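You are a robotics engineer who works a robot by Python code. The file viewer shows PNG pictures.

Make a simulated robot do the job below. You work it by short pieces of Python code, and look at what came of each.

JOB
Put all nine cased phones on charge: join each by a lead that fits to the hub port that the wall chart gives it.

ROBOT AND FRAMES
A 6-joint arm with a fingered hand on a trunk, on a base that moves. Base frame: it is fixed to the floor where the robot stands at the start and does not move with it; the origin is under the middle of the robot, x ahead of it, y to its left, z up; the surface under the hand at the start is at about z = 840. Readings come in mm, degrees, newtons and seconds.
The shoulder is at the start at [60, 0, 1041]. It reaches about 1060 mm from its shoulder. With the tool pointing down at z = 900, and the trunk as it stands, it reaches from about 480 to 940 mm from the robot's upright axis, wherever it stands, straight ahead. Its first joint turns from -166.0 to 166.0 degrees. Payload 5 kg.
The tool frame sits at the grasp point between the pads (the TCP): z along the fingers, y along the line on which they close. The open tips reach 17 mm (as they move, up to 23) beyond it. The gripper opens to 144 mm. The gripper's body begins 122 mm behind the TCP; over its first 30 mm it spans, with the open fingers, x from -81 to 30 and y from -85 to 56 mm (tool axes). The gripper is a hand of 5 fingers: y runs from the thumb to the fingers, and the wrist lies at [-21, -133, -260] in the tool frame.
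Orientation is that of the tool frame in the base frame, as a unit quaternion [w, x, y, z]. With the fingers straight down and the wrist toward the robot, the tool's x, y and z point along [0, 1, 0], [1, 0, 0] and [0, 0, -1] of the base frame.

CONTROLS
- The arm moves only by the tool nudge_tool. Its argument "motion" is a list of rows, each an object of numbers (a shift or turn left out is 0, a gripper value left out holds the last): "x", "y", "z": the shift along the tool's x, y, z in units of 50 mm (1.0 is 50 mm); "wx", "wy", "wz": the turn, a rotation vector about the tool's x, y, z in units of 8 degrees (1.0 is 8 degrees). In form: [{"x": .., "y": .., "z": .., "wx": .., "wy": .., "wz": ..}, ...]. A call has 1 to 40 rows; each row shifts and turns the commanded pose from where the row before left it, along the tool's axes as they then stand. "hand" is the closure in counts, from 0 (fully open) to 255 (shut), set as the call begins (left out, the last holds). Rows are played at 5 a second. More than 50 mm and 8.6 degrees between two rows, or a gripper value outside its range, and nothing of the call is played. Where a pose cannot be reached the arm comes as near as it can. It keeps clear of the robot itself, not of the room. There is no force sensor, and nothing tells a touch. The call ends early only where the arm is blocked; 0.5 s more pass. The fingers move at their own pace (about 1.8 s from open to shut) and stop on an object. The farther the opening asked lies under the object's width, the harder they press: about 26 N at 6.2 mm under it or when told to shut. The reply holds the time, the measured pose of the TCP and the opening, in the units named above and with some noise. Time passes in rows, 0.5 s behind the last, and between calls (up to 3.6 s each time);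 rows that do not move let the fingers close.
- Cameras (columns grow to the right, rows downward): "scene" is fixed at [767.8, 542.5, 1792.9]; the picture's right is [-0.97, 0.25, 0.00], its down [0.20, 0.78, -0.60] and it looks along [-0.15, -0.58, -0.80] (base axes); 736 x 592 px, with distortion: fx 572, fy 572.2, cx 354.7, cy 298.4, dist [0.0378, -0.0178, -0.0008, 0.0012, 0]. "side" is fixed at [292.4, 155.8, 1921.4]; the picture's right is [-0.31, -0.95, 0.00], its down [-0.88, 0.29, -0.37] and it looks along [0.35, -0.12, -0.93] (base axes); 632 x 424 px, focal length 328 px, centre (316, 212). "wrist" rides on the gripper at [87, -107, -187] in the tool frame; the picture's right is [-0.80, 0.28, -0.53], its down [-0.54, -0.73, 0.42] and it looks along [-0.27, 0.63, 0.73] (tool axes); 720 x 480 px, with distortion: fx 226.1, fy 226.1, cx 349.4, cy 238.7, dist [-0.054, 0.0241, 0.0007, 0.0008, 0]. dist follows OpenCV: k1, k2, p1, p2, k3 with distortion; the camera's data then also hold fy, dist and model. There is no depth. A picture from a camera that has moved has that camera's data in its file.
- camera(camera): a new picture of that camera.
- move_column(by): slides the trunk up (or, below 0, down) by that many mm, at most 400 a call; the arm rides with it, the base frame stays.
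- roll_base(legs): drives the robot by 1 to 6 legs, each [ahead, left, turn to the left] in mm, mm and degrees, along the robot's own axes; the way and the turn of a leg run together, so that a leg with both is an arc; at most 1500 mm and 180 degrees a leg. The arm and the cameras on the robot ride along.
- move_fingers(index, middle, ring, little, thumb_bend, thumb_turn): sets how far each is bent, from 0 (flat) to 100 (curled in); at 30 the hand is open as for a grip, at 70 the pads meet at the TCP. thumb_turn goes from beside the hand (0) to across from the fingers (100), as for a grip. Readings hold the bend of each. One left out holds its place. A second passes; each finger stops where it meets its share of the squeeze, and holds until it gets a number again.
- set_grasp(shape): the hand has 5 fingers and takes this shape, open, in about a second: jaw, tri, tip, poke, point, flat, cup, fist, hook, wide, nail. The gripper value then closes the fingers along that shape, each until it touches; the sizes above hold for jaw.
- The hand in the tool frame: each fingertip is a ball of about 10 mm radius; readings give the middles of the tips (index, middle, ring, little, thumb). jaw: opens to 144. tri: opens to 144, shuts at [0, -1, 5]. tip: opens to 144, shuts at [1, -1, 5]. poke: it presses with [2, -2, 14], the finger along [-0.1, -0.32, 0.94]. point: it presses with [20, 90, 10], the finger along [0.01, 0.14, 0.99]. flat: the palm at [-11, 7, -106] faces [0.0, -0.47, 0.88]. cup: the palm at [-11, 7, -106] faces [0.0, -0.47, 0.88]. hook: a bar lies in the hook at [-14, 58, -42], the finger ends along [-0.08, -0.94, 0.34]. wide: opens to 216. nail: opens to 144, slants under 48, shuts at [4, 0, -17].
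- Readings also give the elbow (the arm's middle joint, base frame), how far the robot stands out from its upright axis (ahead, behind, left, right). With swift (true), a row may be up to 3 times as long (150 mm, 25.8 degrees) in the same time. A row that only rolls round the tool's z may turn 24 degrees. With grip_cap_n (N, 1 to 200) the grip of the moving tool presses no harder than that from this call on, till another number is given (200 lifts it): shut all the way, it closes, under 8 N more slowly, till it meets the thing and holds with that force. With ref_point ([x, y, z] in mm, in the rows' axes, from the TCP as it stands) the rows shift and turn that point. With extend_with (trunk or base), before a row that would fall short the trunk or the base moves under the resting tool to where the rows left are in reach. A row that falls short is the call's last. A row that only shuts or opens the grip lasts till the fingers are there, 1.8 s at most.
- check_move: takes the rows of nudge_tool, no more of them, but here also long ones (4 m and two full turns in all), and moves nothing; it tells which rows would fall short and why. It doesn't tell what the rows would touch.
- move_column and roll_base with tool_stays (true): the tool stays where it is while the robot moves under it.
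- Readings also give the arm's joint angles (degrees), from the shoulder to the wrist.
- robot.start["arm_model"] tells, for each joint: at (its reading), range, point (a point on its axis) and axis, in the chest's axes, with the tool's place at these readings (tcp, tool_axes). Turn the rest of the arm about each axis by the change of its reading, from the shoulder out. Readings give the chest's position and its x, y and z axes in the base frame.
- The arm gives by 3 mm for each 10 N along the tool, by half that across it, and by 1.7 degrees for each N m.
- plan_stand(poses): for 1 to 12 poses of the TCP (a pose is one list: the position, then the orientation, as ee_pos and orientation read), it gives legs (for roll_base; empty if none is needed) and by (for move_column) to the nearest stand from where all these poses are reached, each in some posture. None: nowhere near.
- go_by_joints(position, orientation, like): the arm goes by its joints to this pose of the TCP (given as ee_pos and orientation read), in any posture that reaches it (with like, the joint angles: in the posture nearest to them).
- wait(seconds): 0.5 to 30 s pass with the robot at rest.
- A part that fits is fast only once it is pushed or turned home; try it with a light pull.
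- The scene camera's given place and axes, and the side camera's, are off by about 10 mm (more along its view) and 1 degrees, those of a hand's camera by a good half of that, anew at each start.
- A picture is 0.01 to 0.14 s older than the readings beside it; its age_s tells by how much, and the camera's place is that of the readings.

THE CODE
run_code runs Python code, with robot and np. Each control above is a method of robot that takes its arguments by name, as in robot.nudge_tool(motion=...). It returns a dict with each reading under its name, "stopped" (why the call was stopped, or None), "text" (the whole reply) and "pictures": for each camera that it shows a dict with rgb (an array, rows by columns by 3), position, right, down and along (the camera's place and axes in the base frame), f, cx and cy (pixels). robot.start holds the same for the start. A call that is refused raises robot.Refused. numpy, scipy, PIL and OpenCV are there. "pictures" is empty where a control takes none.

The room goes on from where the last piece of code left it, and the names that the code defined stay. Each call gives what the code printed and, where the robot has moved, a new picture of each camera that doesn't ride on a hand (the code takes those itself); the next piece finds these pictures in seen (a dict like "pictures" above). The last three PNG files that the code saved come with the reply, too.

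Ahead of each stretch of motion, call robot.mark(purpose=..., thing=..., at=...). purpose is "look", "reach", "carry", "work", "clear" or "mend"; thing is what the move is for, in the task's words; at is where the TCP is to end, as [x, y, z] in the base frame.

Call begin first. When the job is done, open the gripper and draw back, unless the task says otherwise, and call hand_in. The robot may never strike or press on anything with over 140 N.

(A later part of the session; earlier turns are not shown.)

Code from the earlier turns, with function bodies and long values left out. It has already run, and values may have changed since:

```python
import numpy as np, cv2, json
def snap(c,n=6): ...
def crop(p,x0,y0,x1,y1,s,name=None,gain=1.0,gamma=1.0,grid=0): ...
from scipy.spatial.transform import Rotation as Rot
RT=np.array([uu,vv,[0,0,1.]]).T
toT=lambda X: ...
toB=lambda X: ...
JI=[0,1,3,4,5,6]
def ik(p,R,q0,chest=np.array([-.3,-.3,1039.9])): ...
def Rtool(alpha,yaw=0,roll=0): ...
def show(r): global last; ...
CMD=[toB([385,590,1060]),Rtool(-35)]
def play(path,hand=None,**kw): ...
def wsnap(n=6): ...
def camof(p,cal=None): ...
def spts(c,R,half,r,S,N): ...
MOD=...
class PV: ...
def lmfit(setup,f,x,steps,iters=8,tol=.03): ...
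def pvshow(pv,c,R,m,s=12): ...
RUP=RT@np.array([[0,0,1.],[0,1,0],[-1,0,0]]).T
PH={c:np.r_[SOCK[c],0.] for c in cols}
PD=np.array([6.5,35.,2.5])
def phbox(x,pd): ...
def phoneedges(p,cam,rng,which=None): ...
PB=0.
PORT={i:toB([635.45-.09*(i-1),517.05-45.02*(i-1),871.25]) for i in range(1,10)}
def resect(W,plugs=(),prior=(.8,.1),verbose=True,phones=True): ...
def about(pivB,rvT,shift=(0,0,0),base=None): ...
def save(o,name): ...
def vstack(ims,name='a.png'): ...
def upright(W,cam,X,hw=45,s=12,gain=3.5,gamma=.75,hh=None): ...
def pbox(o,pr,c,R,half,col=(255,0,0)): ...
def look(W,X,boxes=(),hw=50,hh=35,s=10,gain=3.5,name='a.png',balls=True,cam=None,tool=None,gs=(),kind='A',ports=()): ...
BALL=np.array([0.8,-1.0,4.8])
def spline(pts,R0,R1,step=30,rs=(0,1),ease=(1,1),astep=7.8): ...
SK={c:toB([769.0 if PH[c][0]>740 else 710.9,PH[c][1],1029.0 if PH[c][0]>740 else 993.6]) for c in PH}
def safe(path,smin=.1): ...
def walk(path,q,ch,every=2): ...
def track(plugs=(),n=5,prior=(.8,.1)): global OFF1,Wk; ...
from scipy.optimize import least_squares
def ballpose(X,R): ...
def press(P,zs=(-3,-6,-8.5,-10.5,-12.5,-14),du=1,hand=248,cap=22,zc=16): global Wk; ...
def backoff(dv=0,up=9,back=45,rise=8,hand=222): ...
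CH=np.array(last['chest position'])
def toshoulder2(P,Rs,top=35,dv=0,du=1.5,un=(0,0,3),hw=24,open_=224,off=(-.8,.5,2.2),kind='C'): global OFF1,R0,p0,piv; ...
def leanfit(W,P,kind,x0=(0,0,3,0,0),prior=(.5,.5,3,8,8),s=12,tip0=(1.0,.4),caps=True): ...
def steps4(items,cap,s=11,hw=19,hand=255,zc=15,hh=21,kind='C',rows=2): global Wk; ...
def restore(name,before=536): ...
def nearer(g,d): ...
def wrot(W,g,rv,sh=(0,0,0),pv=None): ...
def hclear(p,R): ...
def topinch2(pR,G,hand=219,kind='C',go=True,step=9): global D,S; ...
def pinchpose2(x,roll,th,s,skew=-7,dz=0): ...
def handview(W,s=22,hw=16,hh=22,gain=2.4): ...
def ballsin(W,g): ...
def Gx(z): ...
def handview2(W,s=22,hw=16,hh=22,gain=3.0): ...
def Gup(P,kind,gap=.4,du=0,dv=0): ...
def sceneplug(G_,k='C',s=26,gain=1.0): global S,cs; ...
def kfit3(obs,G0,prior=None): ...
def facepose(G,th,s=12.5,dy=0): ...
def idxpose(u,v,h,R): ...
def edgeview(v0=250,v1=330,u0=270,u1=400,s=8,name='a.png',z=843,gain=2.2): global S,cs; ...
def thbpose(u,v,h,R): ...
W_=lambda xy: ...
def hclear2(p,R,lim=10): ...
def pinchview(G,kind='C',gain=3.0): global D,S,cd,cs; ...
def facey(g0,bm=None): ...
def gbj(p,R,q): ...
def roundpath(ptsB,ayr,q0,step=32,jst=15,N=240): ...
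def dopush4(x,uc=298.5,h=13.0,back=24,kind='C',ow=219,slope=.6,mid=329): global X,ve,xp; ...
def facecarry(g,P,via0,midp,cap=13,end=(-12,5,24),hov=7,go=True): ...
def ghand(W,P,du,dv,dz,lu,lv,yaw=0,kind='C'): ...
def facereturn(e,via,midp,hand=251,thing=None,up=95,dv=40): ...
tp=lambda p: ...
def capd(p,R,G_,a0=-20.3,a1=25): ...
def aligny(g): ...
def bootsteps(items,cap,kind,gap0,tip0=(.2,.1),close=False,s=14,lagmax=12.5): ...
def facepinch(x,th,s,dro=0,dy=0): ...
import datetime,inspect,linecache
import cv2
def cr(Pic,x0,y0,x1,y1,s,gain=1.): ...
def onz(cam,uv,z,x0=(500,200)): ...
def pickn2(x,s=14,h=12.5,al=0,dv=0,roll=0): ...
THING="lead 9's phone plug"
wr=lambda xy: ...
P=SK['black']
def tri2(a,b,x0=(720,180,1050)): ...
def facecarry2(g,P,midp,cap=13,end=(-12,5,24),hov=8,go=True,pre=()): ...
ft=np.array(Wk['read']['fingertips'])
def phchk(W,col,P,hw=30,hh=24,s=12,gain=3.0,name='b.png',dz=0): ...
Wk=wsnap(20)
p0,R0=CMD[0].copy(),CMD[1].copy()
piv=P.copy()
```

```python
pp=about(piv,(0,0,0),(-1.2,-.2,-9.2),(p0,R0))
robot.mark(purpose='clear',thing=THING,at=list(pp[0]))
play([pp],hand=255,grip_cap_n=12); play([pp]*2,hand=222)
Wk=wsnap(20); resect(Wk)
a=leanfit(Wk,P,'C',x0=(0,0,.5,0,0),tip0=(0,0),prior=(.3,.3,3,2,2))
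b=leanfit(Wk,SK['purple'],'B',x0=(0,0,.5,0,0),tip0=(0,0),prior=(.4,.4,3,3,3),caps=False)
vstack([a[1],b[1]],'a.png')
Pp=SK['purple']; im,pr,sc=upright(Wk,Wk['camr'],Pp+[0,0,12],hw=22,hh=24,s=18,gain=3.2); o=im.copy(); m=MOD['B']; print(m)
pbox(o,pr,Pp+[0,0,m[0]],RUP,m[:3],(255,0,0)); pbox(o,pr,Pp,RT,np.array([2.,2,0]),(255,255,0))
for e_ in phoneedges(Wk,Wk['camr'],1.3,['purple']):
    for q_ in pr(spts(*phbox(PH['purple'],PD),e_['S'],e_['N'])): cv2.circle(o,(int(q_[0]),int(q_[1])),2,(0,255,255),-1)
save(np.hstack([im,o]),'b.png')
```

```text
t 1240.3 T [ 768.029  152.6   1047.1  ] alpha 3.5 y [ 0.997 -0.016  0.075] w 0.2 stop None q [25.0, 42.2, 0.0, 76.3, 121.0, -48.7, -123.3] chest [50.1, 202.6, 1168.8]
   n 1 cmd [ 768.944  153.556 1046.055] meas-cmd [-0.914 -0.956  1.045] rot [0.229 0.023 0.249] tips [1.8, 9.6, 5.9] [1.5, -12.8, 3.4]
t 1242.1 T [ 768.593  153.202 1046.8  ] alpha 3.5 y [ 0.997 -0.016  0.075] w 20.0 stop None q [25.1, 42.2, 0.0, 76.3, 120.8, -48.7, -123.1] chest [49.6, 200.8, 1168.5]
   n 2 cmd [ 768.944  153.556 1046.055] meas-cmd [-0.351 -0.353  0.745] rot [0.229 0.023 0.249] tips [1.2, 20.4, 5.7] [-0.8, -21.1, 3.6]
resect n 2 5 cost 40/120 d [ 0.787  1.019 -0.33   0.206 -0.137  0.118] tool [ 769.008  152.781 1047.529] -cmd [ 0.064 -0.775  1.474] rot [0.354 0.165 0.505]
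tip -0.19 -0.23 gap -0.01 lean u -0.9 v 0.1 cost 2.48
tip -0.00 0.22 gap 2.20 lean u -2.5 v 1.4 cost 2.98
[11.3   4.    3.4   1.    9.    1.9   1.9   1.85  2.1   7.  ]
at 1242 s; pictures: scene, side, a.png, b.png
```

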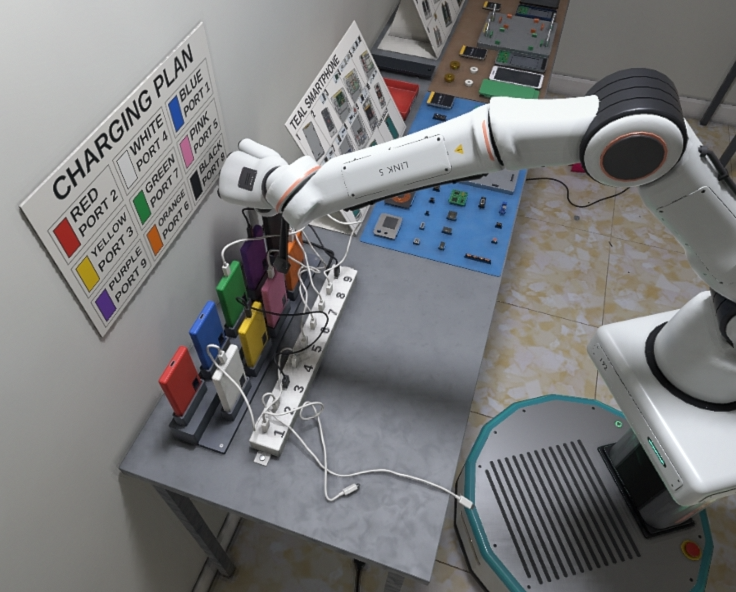

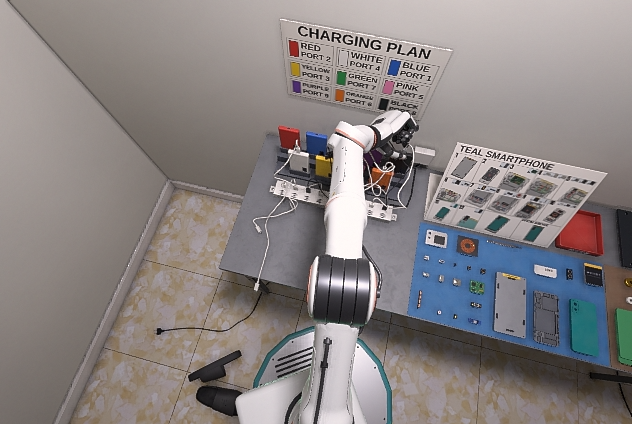

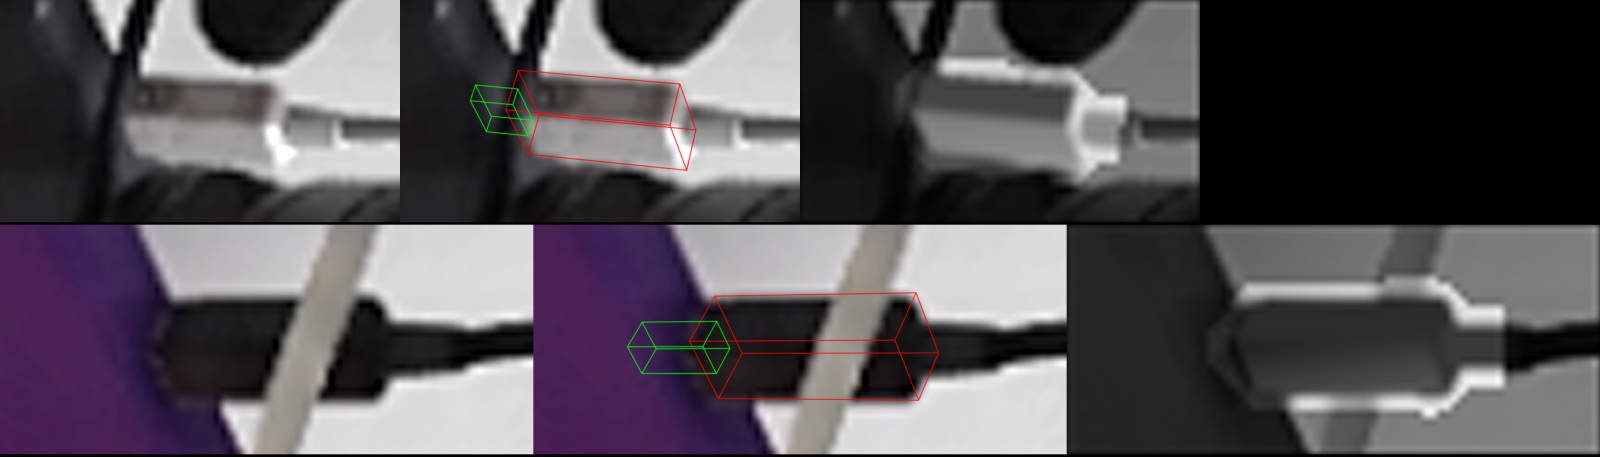

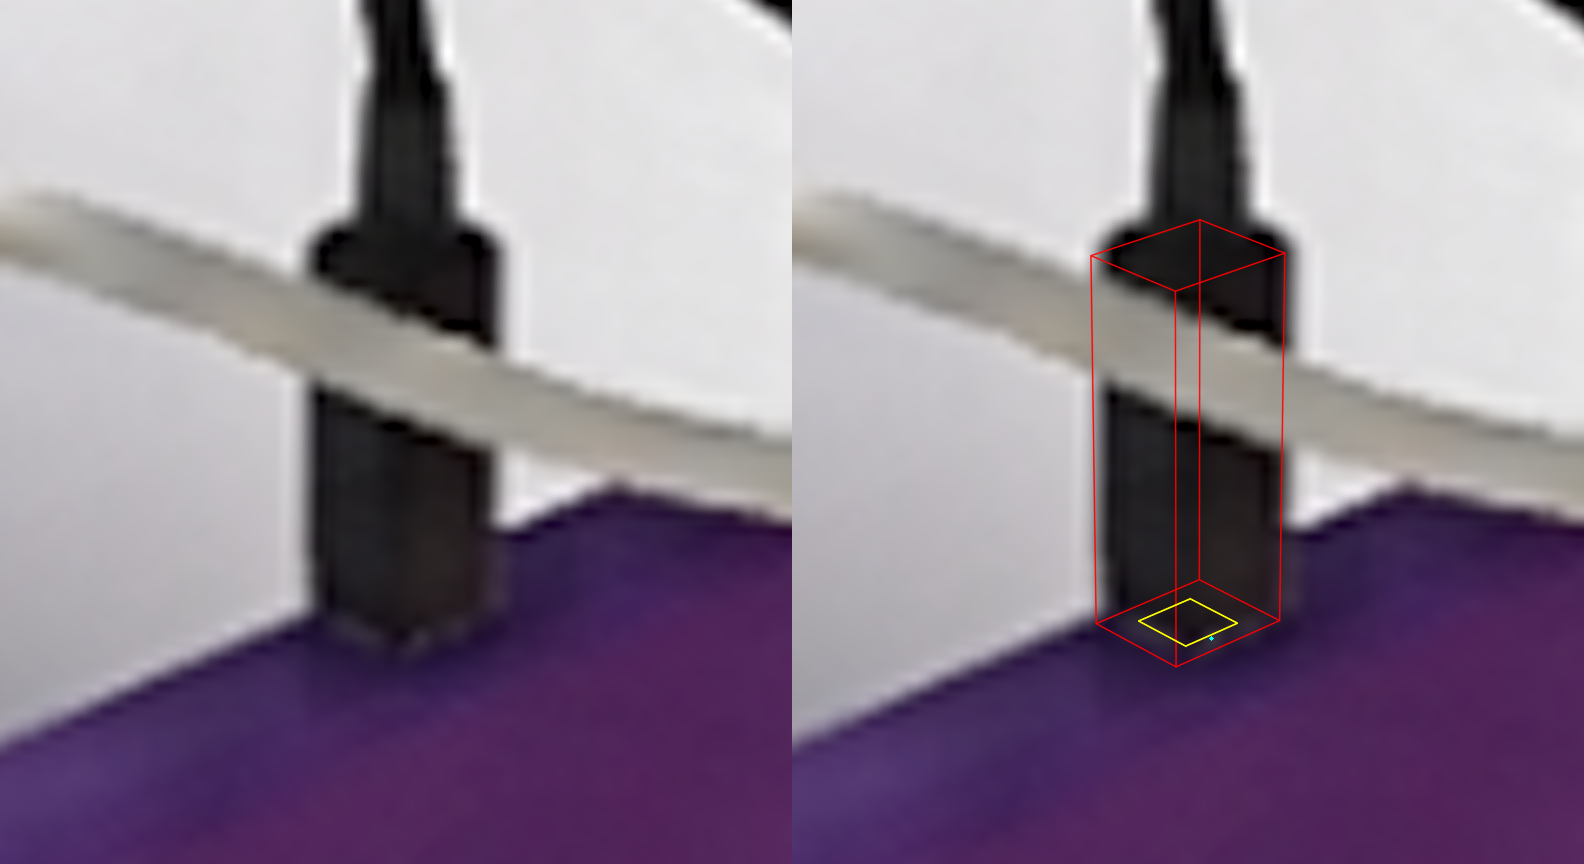

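```python
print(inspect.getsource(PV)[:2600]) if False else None
def localcam(W,col,P,rng=3.,verbose=True):
    cam0=W['camr']; d=np.zeros(3)
    for it in range(3):
        cam=cam0.moved(np.r_[d,0,0,0]); es=phoneedges(W,cam,rng if it==0 else 1.3,[col])
        e_=es[0]; Xs=spts(*phbox(PH[col],PD),e_['S'],e_['N'])
        f=lambda d:np.r_[(((cam0.moved(np.r_[d,0,0,0]).proj(Xs)-e_['q'])*e_['nn']).sum(1)+PB)/.3,d/1.]
        s=least_squares(f,d,loss='soft_l1'); d=s.x
    if verbose: print(col,len(Xs),'d',d.round(2),'res',(s.fun[:-3]*.3).round(1))
    return cam0.moved(np.r_[d,0,0,0]),Xs
cl,Xs=localcam(Wk,'purple',Pp)
im,pr,sc=upright(Wk,cl,Pp+[0,0,0],hw=46,hh=40,s=10,gain=3.2); o=im.copy()
pbox(o,pr,Pp+[0,0,m[0]],RUP,m[:3],(255,0,0))
for q_ in pr(Xs): cv2.circle(o,(int(q_[0]),int(q_[1])),2,(0,255,255),-1)
b_=phbox(PH['purple'],PD); print(toT(b_[0]),b_[2],b_[3],(RT.T@b_[1]).round(3),toT(Pp)); pbox(o,pr,b_[0],b_[1],b_[2],(255,255,0))
save(np.hstack([im,o]),'b.png')
Wp=Wk
print(toT(cl.pos))
```

```text
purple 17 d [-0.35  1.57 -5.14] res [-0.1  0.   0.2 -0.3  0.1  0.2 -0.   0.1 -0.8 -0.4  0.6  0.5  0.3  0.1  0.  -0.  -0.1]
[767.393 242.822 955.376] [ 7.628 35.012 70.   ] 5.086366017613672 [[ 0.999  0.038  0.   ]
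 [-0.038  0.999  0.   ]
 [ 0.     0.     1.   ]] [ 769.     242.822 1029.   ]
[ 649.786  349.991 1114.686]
at 1242 s; pictures: b.png
```

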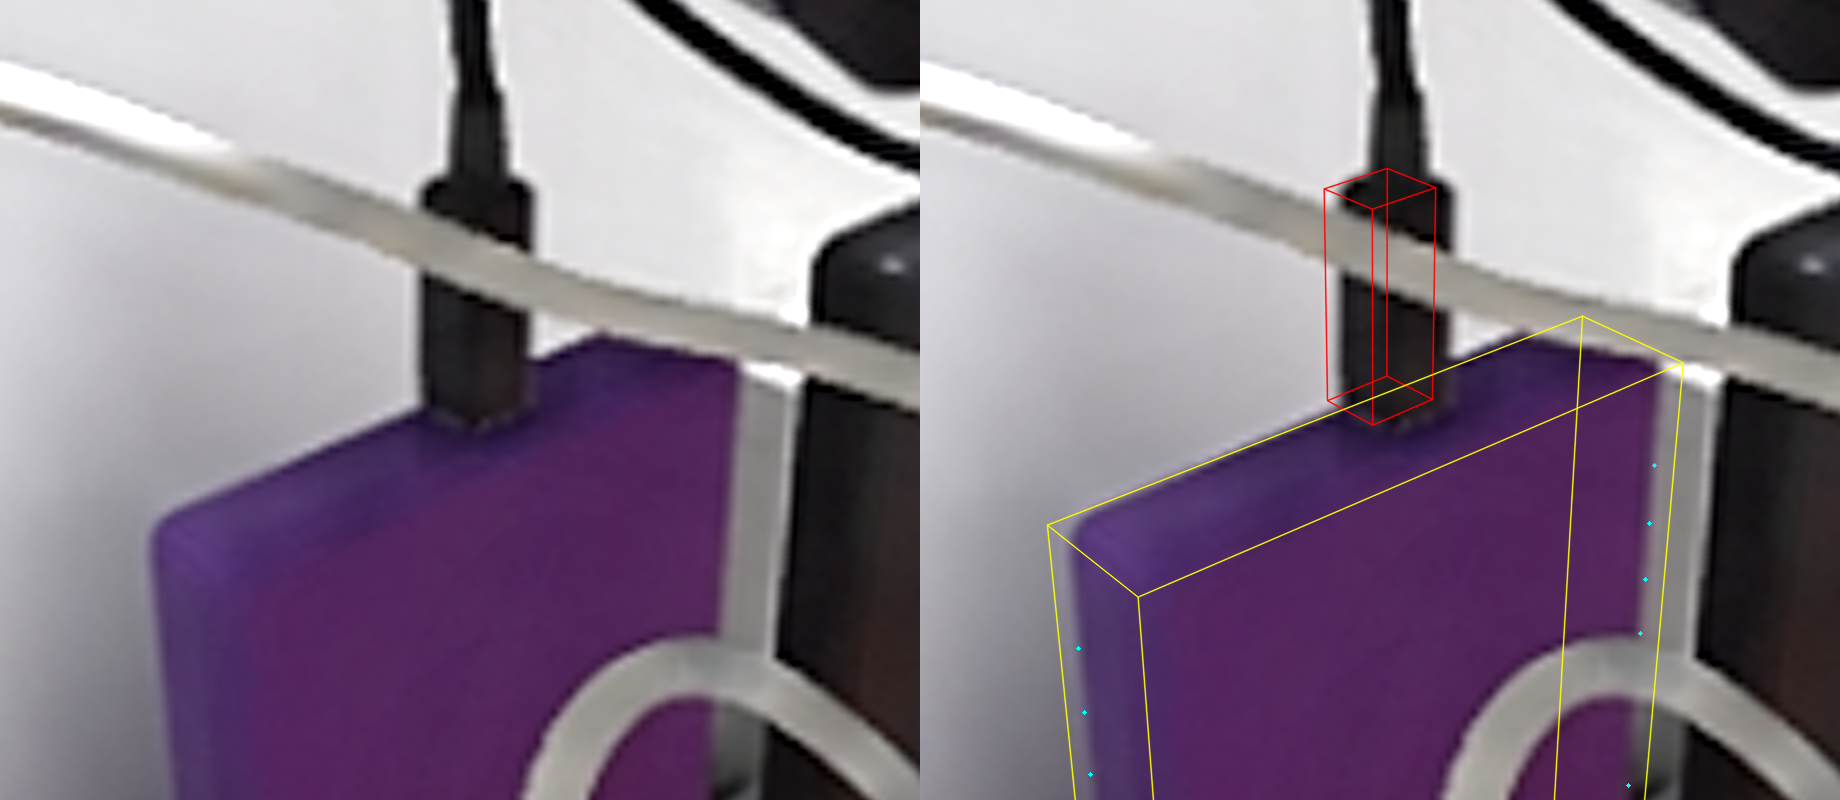

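```python
print(PD)
for c in PH: print(c,np.round(PH[c],2),toT(SK[c]).round(1))
PH0={c:np.array(PH[c]).copy() for c in PH}
```

```text
[ 7.628 35.012  5.086]
red [ 769.17  524.9  1028.79    0.19] [ 769.   524.9 1029. ]
blue [ 769.19  430.81 1027.8    -0.1 ] [ 769.   430.8 1029. ]
green [ 768.65  336.95 1029.63    0.1 ] [ 769.  337. 1029.]
purple [ 767.39  242.82 1025.38   -2.19] [ 769.   242.8 1029. ]
black [ 768.62  149.09 1029.19    0.14] [ 769.   149.1 1029. ]
white [711.16 477.82 993.54  -0.52] [710.9 477.8 993.6]
yellow [710.87 383.87 993.59  -0.41] [710.9 383.9 993.6]
pink [710.34 290.03 994.33  -0.57] [710.9 290.  993.6]
orange [710.67 196.12 993.49   0.12] [710.9 196.1 993.6]
at 1242 s; pictures: none, as the robot has not moved
```

```python
PH['purple']=np.array([768.8,242.85,1029.1,0.]); PH['blue']=np.array([769.1,430.85,1029.0,0.])
resect(Wk)
cl,Xs=localcam(Wk,'purple',Pp)
ims=[]
for cam in (Wk['camr'],cl):
    im,pr,sc=upright(Wk,cam,Pp+[0,0,8],hw=24,hh=24,s=17,gain=3.4); o=im.copy()
    pbox(o,pr,Pp+[0,0,m[0]],RUP,m[:3],(255,0,0))
    for q_ in pr(Xs): cv2.circle(o,(int(q_[0]),int(q_[1])),2,(0,255,255),-1)
    ims.append(o)
save(np.hstack(ims),'b.png')
# mask the white cord with a capsule and refit
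def leanfit2(W,cam,P,kind,caps=(),x0=(0,0,.5,0,0),prior=(.5,.5,3,2,2),s=12):
    m=MOD[kind]
    def G(x):
        R=Rot.from_rotvec(toB(np.radians([-x[4],x[3],0]))).as_matrix()@RUP
        return P+toB([x[0],x[1],x[2]-m[4]])+R[:,0]*(m[0]+m[4]),R
    x0=np.array(x0,float); pv=PV(W,cam,*G(x0),m,caps=caps,zclip=P[2])
    x,sd,cost=lmfit(lambda x:pv.setup(*G(x),m),lambda x:np.r_[pv.res(*G(x),m),np.tile((x-x0)/np.array(prior)*.7,50)],x0,[.2,.2,.2,1,1],10)
    pv.setup(*G(x),m); print('tip %.2f %.2f gap %.2f lean u %.1f v %.1f cost %.2f'%(*x,cost)); return pvshow(pv,*G(x),m,s)
```

```text
resect n 2 5 cost 46/146 d [ 0.708  1.036 -0.317  0.211 -0.13   0.132] tool [ 769.008  152.784 1047.466] -cmd [ 0.064 -0.772  1.411] rot [0.359 0.149 0.506]
purple 28 d [-0.11 -0.01 -0.69] res [-0.1 -0.1  0.1  0.   0.2 -0.1  0.   0.1  0.1 -0.1  0.  -0.1 -0.1 -0.  -0.  -0.   0.1  0.1  0.  -0.9 -0.4  0.6  0.5  0.3  0.1  0.  -0.  -0.1]
at 1242 s; pictures: b.png
```

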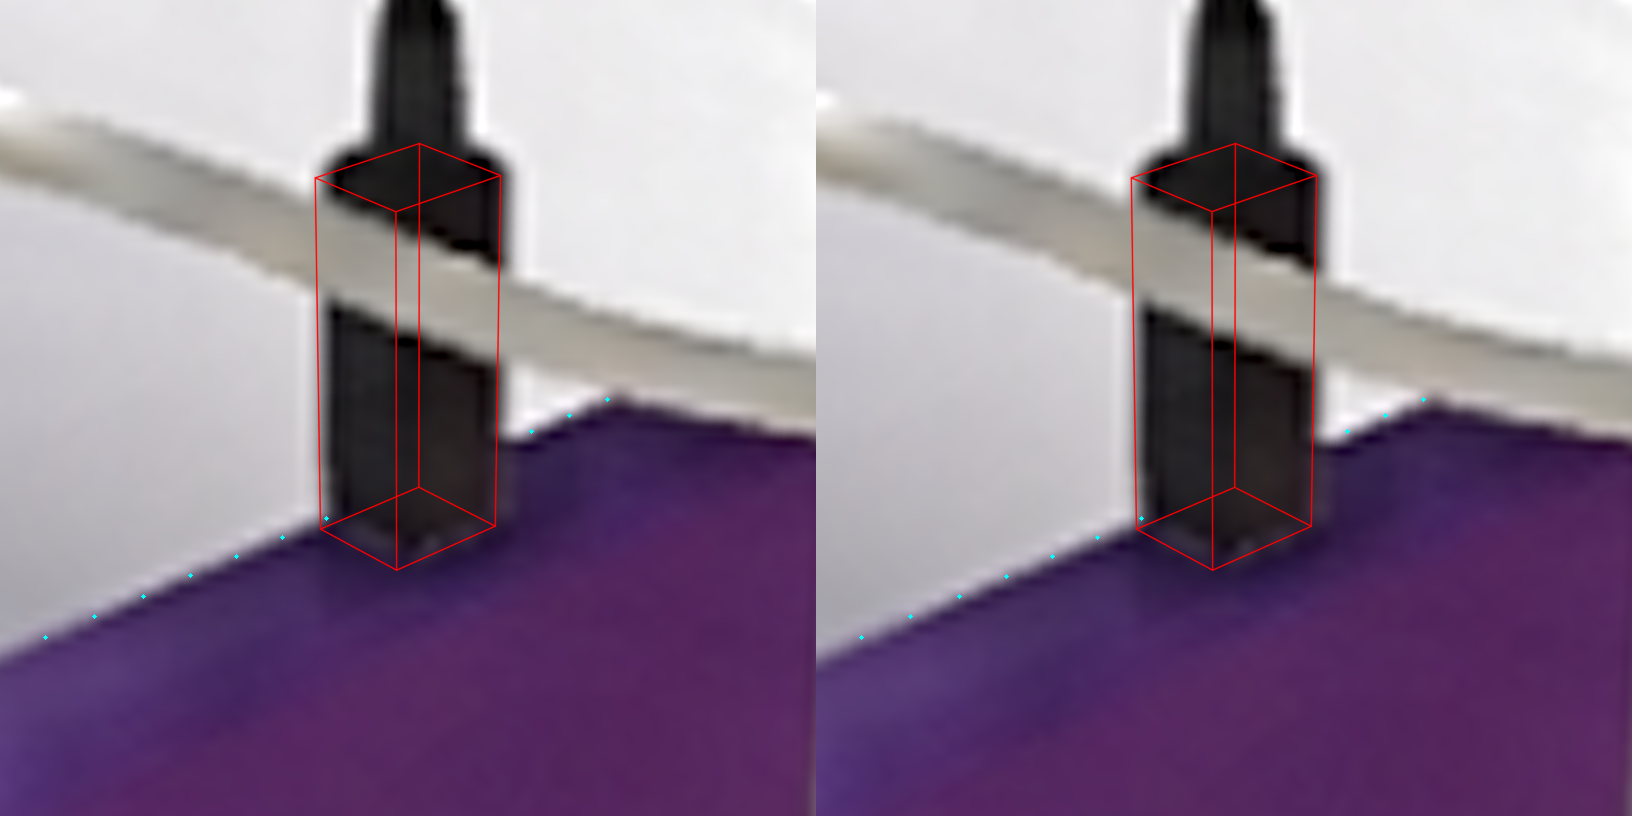

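```python
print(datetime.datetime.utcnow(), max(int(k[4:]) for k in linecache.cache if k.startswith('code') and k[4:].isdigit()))
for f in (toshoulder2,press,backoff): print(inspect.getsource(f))
print(MOD['A'],MOD['K'])
S=snap('scene',12); cs=camof(S); D=snap('side',10); cd=camof(D)
save(np.hstack([crop(S,260,190,390,320,7),crop(D,355,135,435,225,910/90)[:910]]),'a.png')
save(crop(Wk,130,280,400,480,5,gain=2.0),'b.png')
```

```text
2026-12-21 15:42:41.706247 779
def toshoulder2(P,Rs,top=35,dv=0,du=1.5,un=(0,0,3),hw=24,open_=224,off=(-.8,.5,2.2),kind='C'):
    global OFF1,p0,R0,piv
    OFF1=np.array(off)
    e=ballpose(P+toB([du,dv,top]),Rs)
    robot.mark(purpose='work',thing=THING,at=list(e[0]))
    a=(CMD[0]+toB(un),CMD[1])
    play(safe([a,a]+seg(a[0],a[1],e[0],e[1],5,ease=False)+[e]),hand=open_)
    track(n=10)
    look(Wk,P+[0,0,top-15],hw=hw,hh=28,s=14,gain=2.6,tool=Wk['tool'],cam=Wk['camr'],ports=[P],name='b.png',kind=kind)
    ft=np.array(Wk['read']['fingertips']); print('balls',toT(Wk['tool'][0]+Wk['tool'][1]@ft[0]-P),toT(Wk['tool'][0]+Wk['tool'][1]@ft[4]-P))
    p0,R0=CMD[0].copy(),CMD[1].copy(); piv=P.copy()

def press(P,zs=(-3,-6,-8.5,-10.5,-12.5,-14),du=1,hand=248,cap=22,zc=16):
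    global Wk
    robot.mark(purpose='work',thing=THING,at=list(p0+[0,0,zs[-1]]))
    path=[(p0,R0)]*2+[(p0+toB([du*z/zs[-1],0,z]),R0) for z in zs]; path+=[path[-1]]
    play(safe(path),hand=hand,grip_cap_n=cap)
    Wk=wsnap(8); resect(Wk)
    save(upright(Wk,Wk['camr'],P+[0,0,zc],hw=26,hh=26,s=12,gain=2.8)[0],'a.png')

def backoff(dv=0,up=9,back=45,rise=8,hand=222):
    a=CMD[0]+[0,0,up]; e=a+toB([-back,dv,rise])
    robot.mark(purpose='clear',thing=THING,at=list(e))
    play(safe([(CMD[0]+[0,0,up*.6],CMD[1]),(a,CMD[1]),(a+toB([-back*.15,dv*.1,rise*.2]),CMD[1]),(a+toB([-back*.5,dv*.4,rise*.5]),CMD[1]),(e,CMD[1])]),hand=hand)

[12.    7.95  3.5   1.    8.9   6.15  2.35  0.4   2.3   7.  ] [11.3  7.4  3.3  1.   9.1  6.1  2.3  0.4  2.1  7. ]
at 1242 s; pictures: a.png, b.png
```

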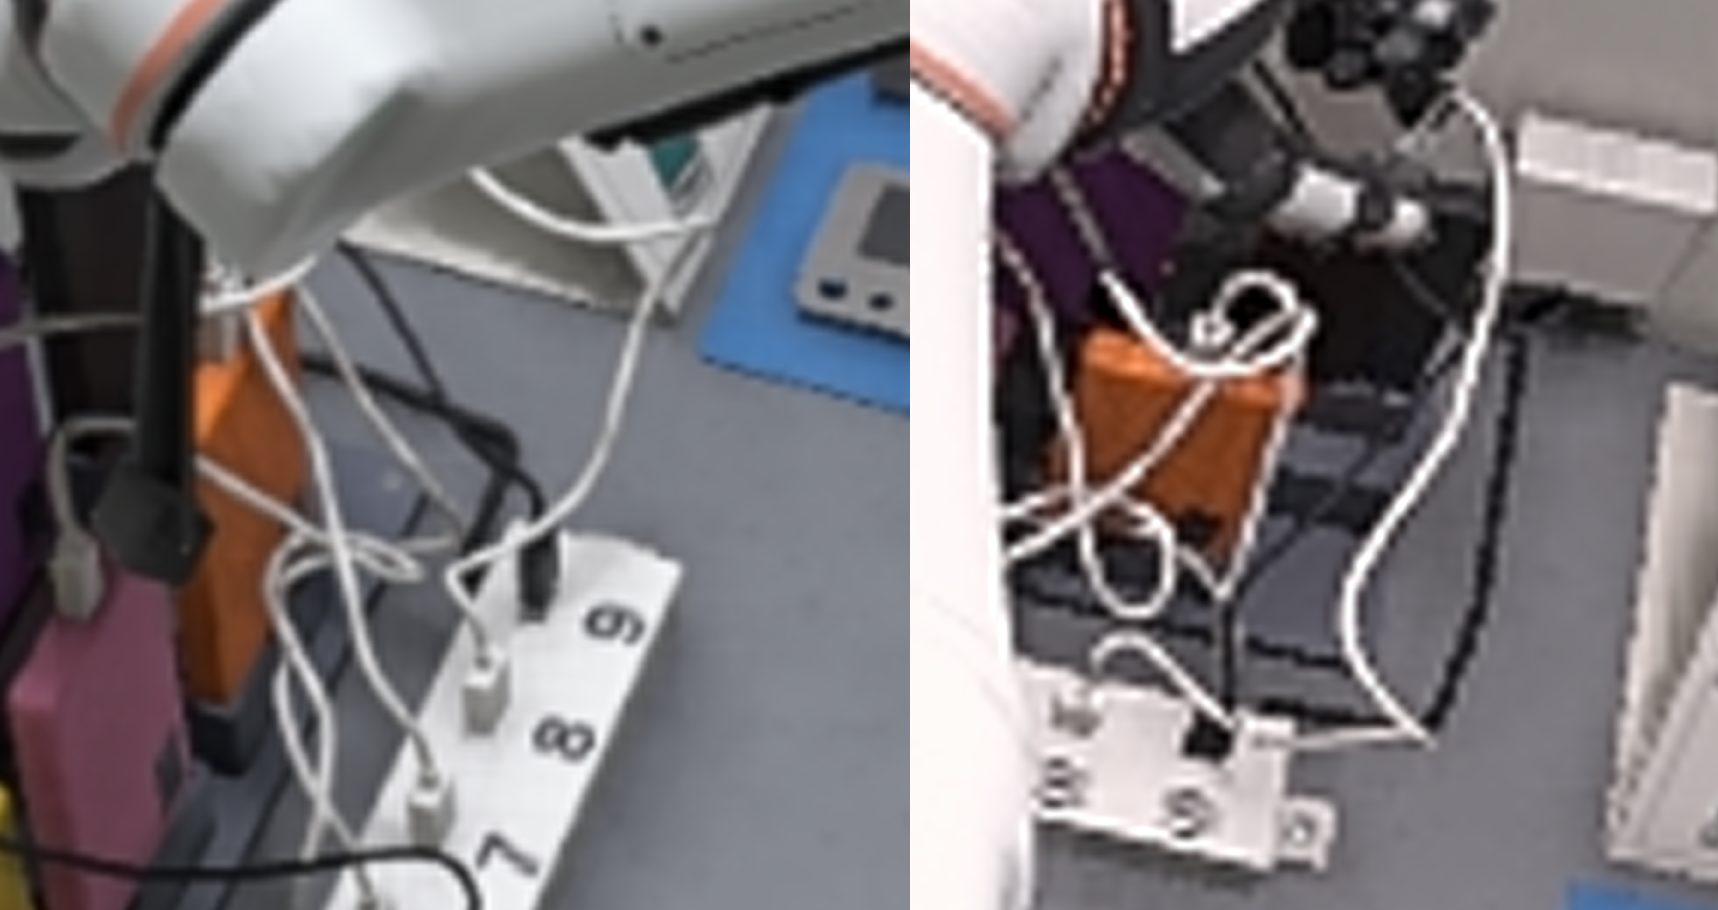

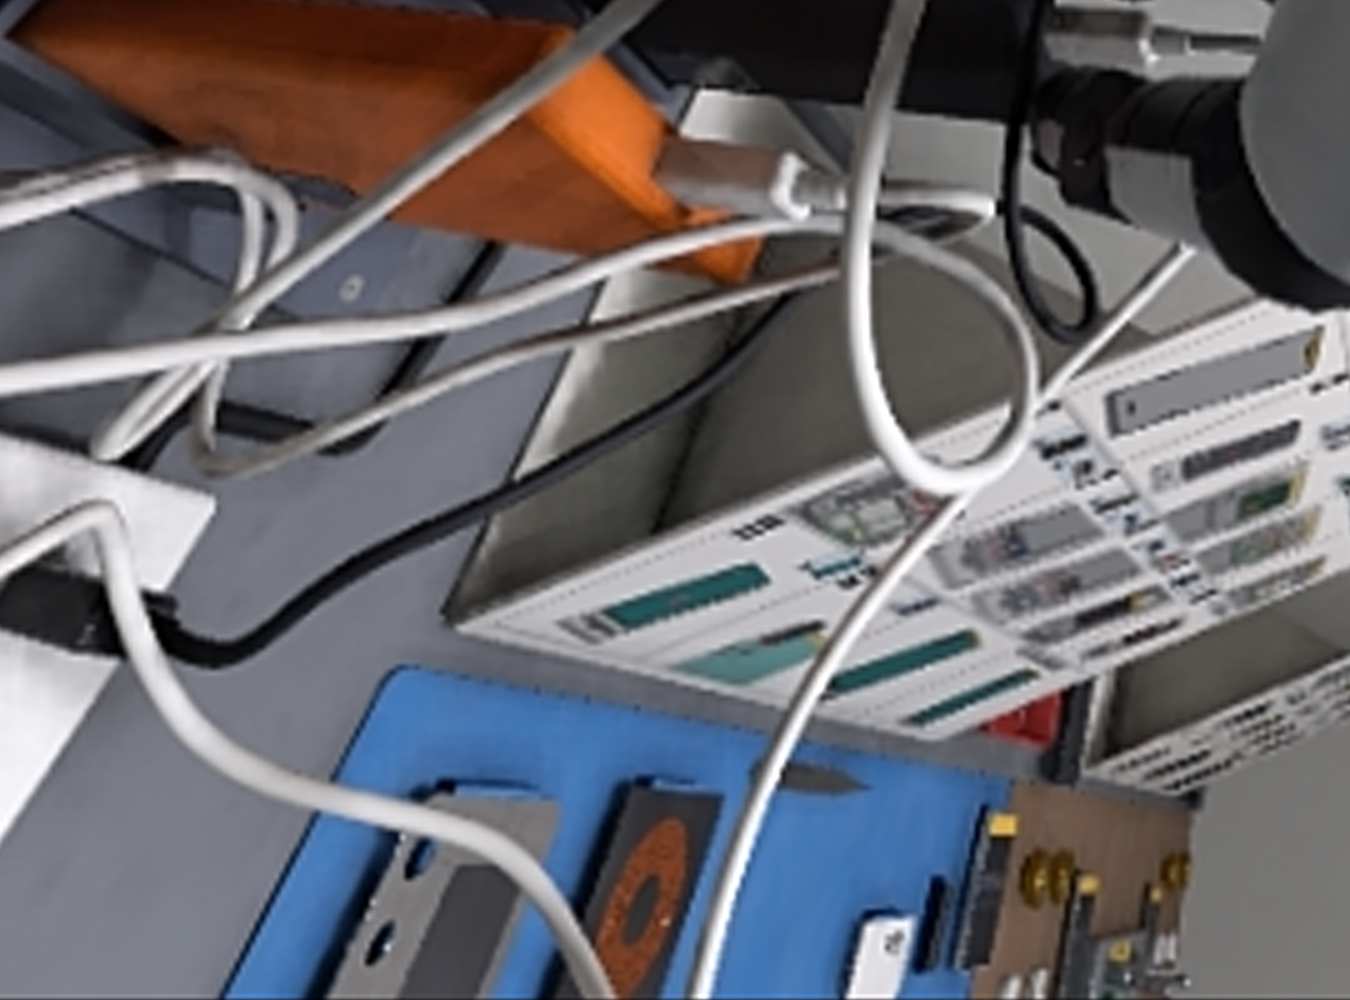

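```python
print('kink',tri2((324.6,271.7),(375.3,198.1)),'far',tri2((362,220.7),(406.4,208.4)),'mid',tri2((345.7,255.7),(391,208.6)))
Rs=Rtool(55,-.5,5); OFF1=np.array([-.4,.3,1.5]); P9=PORT[9]
eP=ballpose(P9+toB([.4,-.8,37]),Rs); e1=(eP[0]+toB([-62,0,14]),Rs)
c0=CMD[0].copy(); R_=CMD[1].copy()
pre=spline([c0,c0+toB([0,7,12]),c0+toB([-2,20,50]),c0+toB([-16,30,100])],R_,R_,step=22,ease=(1,0))
q1=walk(pre,last['joint angles'],CH,0); print(q1[JI].round())
qe=ik(*e1,np.array([45,10,0,125,-110,-60,60.]),CH); print(qe[0][JI].round(),qe[1:])
for midp in [(520,220,1150),(480,200,1100)]:
  for mid in [(40,-50,22),(38,-50,26),(30,-40,20),(20,-35,15),(45,-40,25),(25,-25,10),(50,-45,35)]:
    r_=roundpath([pre[-1][0],toB(midp),toB([475,165,985])],[R_,Rtool(*mid),Rtool(35,-8,8)],q1,N=120); print(midp,mid,len(r_[0]),round(r_[1],3),r_[2],r_[3],r_[4][JI].round())
```

```text
kink (array([645., 196., 924.]), np.float64(0.4)) far (array([599., 104., 994.]), np.float64(0.0)) mid (array([621., 139., 920.]), np.float64(0.1))
  min {'slab': 200, 'leg': 460, 'slip': 1053, 'hub': 202, 'ph': 41, 'wall': 19, 'ph2': 11, 'cords': 153, 'base': 894, 'floor': 1057}
[  22.   35.   74.  132.  -57. -132.]
[ 62.  35. 120. -65. -72. -16.] (np.float64(8.250943875153119e-08), np.float64(0.3818595199516785))
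(520, 220, 1150) (40, -50, 22) 21 0.091 [  22.  -17.   74.  -86.  -67. -132.] [ 64.  35. 147. 132. -17.  20.] [ 64.  15. 130. -86. -67.  18.]
(520, 220, 1150) (38, -50, 26) 21 0.102 [  22.  -16.   74.  -86.  -67. -132.] [ 64.  35. 147. 132. -18.  21.] [ 64.  15. 130. -86. -67.  18.]
(520, 220, 1150) (30, -40, 20) 27 0.01 [  22.  -11.   74.  114.  -67. -342.] [  64.   35.  137.  283.   -2. -132.] [  64.   15.  130.  274.  -67. -342.]
(520, 220, 1150) (20, -35, 15) 21 0.101 [  22.   -4.   74.  130.  -67. -342.] [  64.   35.  131.  274.  -16. -132.] [  64.   15.  130.  274.  -67. -342.]
(520, 220, 1150) (45, -40, 25) 21 0.117 [  22.  -14.   74.  -86.  -67. -132.] [ 64.  35. 147. 132. -20.  18.] [ 64.  15. 130. -86. -67.  18.]
(520, 220, 1150) (25, -25, 10) 22 0.106 [  22.   -3.   74.  129.  -68. -342.] [  64.   35.  130.  274.  -16. -132.] [  64.   15.  130.  274.  -67. -342.]
(520, 220, 1150) (50, -45, 35) 19 0.202 [  22.  -11.   74.  -86.  -68. -132.] [ 64.  35. 154. 132. -35.  18.] [ 64.  15. 130. -86. -67.  18.]
(480, 200, 1100) (40, -50, 22) 21 0.127 [  22.  -16.   74.  -86.  -67. -132.] [ 64.  35. 154. 132. -23.  18.] [ 64.  15. 130. -86. -67.  18.]
(480, 200, 1100) (38, -50, 26) 21 0.134 [  22.  -15.   74.  -86.  -67. -132.] [ 65.  35. 155. 132. -24.  18.] [ 64.  15. 130. -86. -67.  18.]
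(480, 200, 1100) (30, -40, 20) 24 0.028 [  22.  -11.   74.  -86.  -67. -132.] [ 65.  35. 143. 132.  -5.  36.] [ 64.  15. 130. -86. -67.  18.]
(480, 200, 1100) (20, -35, 15) 22 0.062 [  22.   -6.   74.  126.  -68. -342.] [  64.   35.  133.  274.  -10. -132.] [  64.   15.  130.  274.  -67. -342.]
(480, 200, 1100) (45, -40, 25) 20 0.145 [  22.  -12.   74.  -86.  -67. -132.] [ 65.  35. 154. 132. -25.  18.] [ 64.  15. 130. -86. -67.  18.]
(480, 200, 1100) (25, -25, 10) 22 0.067 [  22.   -5.   74.  126.  -69. -342.] [  64.   35.  132.  274.  -10. -132.] [  64.   15.  130.  274.  -67. -342.]
(480, 200, 1100) (50, -45, 35) 19 0.212 [  22.   -7.   74.  -86.  -78. -132.] [ 67.  35. 160. 132. -37.  18.] [ 64.  15. 130. -86. -67.  18.]
at 1242 s; pictures: none, as the robot has not moved
```

```python
r_=roundpath([pre[-1][0],toB((520,220,1150)),toB([480,165,985])],[R_,Rtool(45,-40,25),Rtool(40,-8,8)],q1,N=120); pth=r_[0]
e1=(eP[0]+toB([-28,0,1]),Rs)
post=spline([pth[-1][0],eP[0]+toB([-95,0,16]),e1[0]],pth[-1][1],Rs,step=26,ease=(0,1),rs=(0,.7))
walk(pre+pth+post,last['joint angles'],CH,0); safe(pre+pth+post,smin=.09)
robot.mark(purpose='clear',thing=THING,at=list(pre[-1][0])); play(pre,hand=222)
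THING="lead 7's hub plug"; P=P9
robot.mark(purpose='reach',thing=THING,at=list(e1[0])); play(pth+post+[post[-1]],hand=224)
track(n=12)
def hubfit(W,P,kind,x0=(0,0,4,0,0)):
    return leanfit(W,P,kind,x0=x0,tip0=(0,0),prior=(.5,.5,3,3,3))
a=hubfit(Wk,P,'K'); vstack([a[1]],'a.png')
look(Wk,P+[0,0,28],hw=50,hh=40,s=9,gain=2.6,tool=Wk['tool'],cam=Wk['camr'],ports=[P],name='b.png',kind='K')
ft=np.array(Wk['read']['fingertips']); print('balls',toT(Wk['tool'][0]+Wk['tool'][1]@ft[0]-P),toT(Wk['tool'][0]+Wk['tool'][1]@ft[4]-P))
```

```text
min {'slab': 56, 'leg': 422, 'slip': 1008, 'hub': 26, 'ph': 41, 'wall': 19, 'ph2': 11, 'cords': 153, 'base': 628, 'floor': 908}
   rows 33 jstep 15 smin 0.11 [  22.  -14.   73.  -80.  -73. -132.] [ 65.  42. 148. 132. -20.  13.] cam z 938
Traceback (most recent call last):
  File "code781", line 4, in <module>
    walk(pre+pth+post,last['joint angles'],CH,0); safe(pre+pth+post,smin=.09)
                                                  ~~~~^^^^^^^^^^^^^^^^^^^^^^^
  File "code235", line 10, in safe
    assert (Q[:,JI]>lim[JI,0]+2).all() and (Q[:,JI]<lim[JI,1]-2).all(),'limit'
           ^^^^^^^^^^^^^^^^^^^^^^^^^^^^^^^^^^^^^^^^^^^^^^^^^^^^^^^^^^^
AssertionError: limit
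at 1242 s; pictures: none, as the robot has not moved
```

```python
ok=None
for midp,via,mid,Re_ in [((540,215,1165),(495,165,985),(45,-40,25),(35,-8,8)),((550,215,1170),(500,165,990),(45,-40,25),(35,-8,8)),((555,215,1180),(505,165,990),(44,-42,26),(32,-8,8))]:
    r_=roundpath([pre[-1][0],toB(midp),toB(via)],[R_,Rtool(*mid),Rtool(*Re_)],q1,N=120); print(len(r_[0]),r_[1].round(3),r_[2],r_[3])
    if r_[1]>.1 and r_[3][2]<=146: ok=r_; break
pth=ok[0]; print([toT(p).round().astype(int).tolist() for p,R in pth[::2]])
post=spline([pth[-1][0],eP[0]+toB([-90,0,16]),e1[0]],pth[-1][1],Rs,step=26,ease=(0,1),rs=(0,.7))
walk(pre+pth+post,last['joint angles'],CH,0); safe(pre+pth+post,smin=.09)
robot.mark(purpose='clear',thing=THING,at=list(pre[-1][0])); play(pre,hand=222)
THING="lead 7's hub plug"; P=P9
robot.mark(purpose='reach',thing=THING,at=list(e1[0])); play(pth+post+[post[-1]],hand=224)
track(n=12)
def hubfit(W,P,kind,x0=(0,0,4,0,0)):
    return leanfit(W,P,kind,x0=x0,tip0=(0,0),prior=(.5,.5,3,3,3))
a=hubfit(Wk,P,'K'); vstack([a[1]],'a.png')
look(Wk,P+[0,0,28],hw=50,hh=40,s=9,gain=2.6,tool=Wk['tool'],cam=Wk['camr'],ports=[P],name='b.png',kind='K')
ft=np.array(Wk['read']['fingertips']); print('balls',toT(Wk['tool'][0]+Wk['tool'][1]@ft[0]-P),toT(Wk['tool'][0]+Wk['tool'][1]@ft[4]-P))
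```

```text
21 0.105 [  22.  -12.   74.  -86.  -66. -132.] [ 63.  35. 143. 132. -18.  20.]
[[732, 188, 1152], [685, 197, 1164], [647, 204, 1172], [622, 208, 1175], [603, 211, 1177], [582, 214, 1177], [549, 215, 1170], [513, 208, 1132], [499, 193, 1079], [496, 178, 1029], [495, 165, 985]]
  min {'slab': 56, 'leg': 424, 'slip': 1010, 'hub': 26, 'ph': 41, 'wall': 19, 'ph2': 11, 'cords': 153, 'base': 629, 'floor': 908}
   rows 34 jstep 15 smin 0.11 [  22.  -12.   73.  -86.  -72. -132.] [ 64.  42. 143. 132. -18.  20.] cam z 938
t 1243.8 T [ 753.075  184.014 1147.   ] alpha 3.5 y [ 0.997 -0.016  0.075] w 19.8 stop None q [22.2, 34.6, 0.0, 74.2, 132.2, -56.0, -132.2] chest [49.6, 201.0, 1168.4]
   n 6 cmd [ 752.944  183.556 1146.055] meas-cmd [0.131 0.458 0.945] rot [0.229 0.023 0.249] tips [0.8, 19.8, 5.7] [-0.8, -21.1, 3.6]
t 1249.8 T [603.697 155.538 912.6  ] alpha 54.9 y [0.006 0.996 0.088] w 17.3 stop None q [60.4, 39.3, 0.0, 113.9, -65.6, -71.2, -13.7] chest [51.0, 201.5, 1169.1]
   n 29 cmd [604.063 156.519 911.233] meas-cmd [-0.366 -0.982  1.367] rot [0.057 0.166 0.178] tips [0.6, 18.0, 5.1] [0.2, -20.2, 3.7]
resect n 9 3 cost 52/74 d [ 0.311 -0.033 -0.64  -0.098  0.046  0.033] tool [603.36  155.178 913.33 ] -cmd [-0.703 -1.342  2.097] rot [-0.043  0.289  0.252]
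tip -0.03 0.01 gap 4.68 lean u -0.1 v 0.2 cost 0.92
balls [-27.467  16.499  40.211] [-28.56  -21.652  38.043]
at 1250 s; pictures: scene, side, a.png, b.png
```

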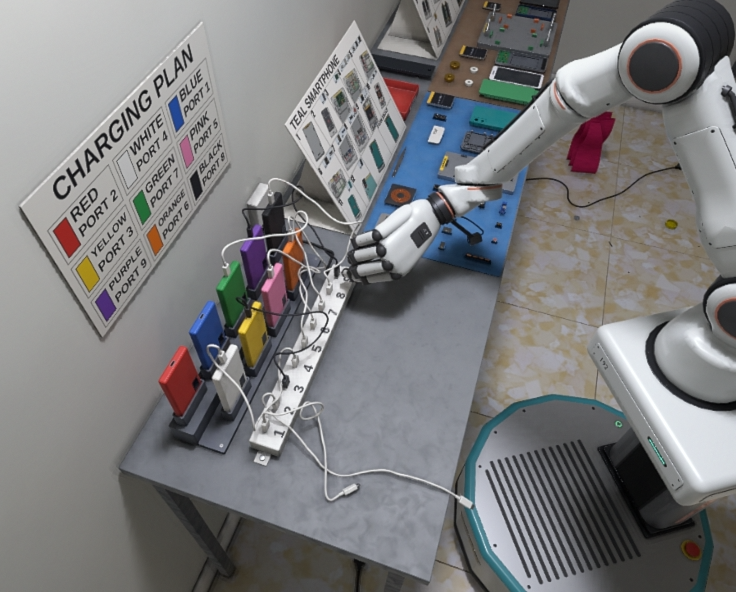

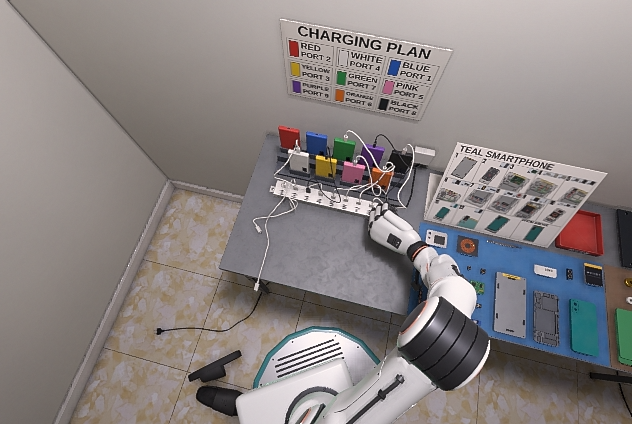

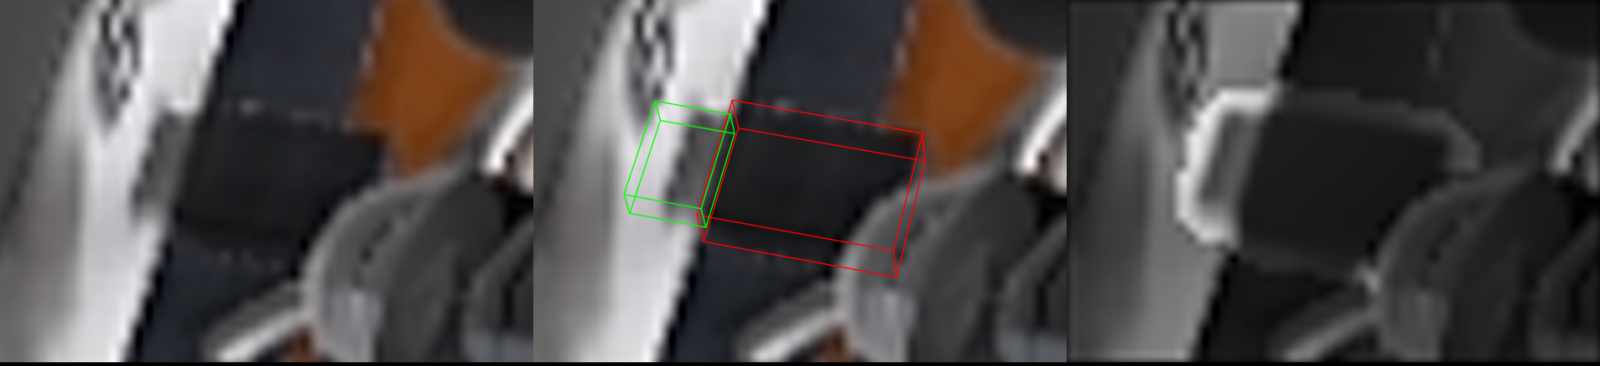

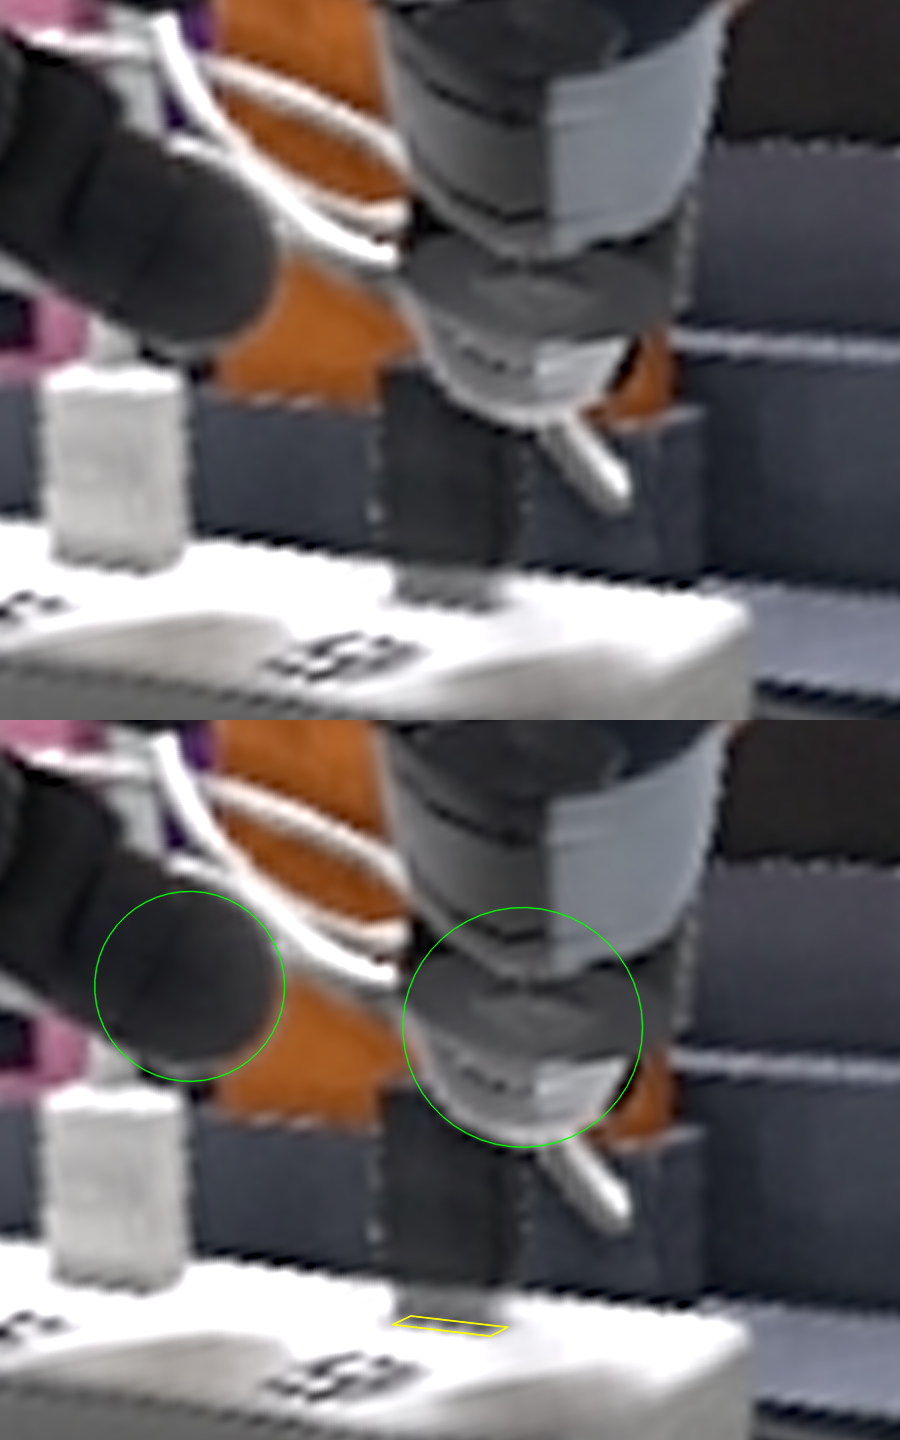

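```python
OFF1=np.array([-.6,-1.2,2.0])
bp=lambda du,top:ballpose(P+toB([du,-.6,top]),Rs)
path=[bp(-22,34.5),bp(-14,32.5),bp(-6,32.5),bp(-.5,34),bp(.4,36.3)]
robot.mark(purpose='reach',thing=THING,at=list(path[-1][0]))
play(safe(path+[path[-1]]),hand=222)
track(n=12)
look(Wk,P+[0,0,26],hw=30,hh=32,s=13,gain=3.0,tool=Wk['tool'],cam=Wk['camr'],ports=[P],name='b.png',kind='K')
ft=np.array(Wk['read']['fingertips']); print('balls',toT(Wk['tool'][0]+Wk['tool'][1]@ft[0]-P),toT(Wk['tool'][0]+Wk['tool'][1]@ft[4]-P),'mid',toT(Wk['tool'][0]+Wk['tool'][1]@BALL-P))
S=snap('scene',12); cs=camof(S); save(crop(S,290,220,390,310,9),'a.png')
```

```text
rows 6 jstep 1 smin 0.37 [ 59.  41. 109. -65. -71. -15.] [ 60.  42. 113. -64. -70. -13.] cam z 932
t 1251.5 T [630.46  157.243 911.3  ] alpha 54.9 y [0.006 0.996 0.088] w 15.8 stop None q [58.8, 41.7, 0.0, 109.2, -65.8, -70.1, -11.7] chest [51.1, 201.4, 1169.1]
   n 6 cmd [632.263 158.219 909.033] meas-cmd [-1.803 -0.976  2.267] rot [0.057 0.166 0.178] tips [0.6, 18.8, 6.2] [0.2, -20.2, 3.7]
resect n 8 4 cost 49/87 d [ 0.303 -1.073 -0.082 -0.098  0.015 -0.074] tool [630.923 156.689 911.504] -cmd [-1.34  -1.531  2.471] rot [-0.063  0.246  0.186]
balls [ 1.022 18.851 37.818] [ -1.017 -20.145  36.226] mid [-0.353 -0.923 36.757]
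at 1252 s; pictures: scene, side, b.png, a.png
```

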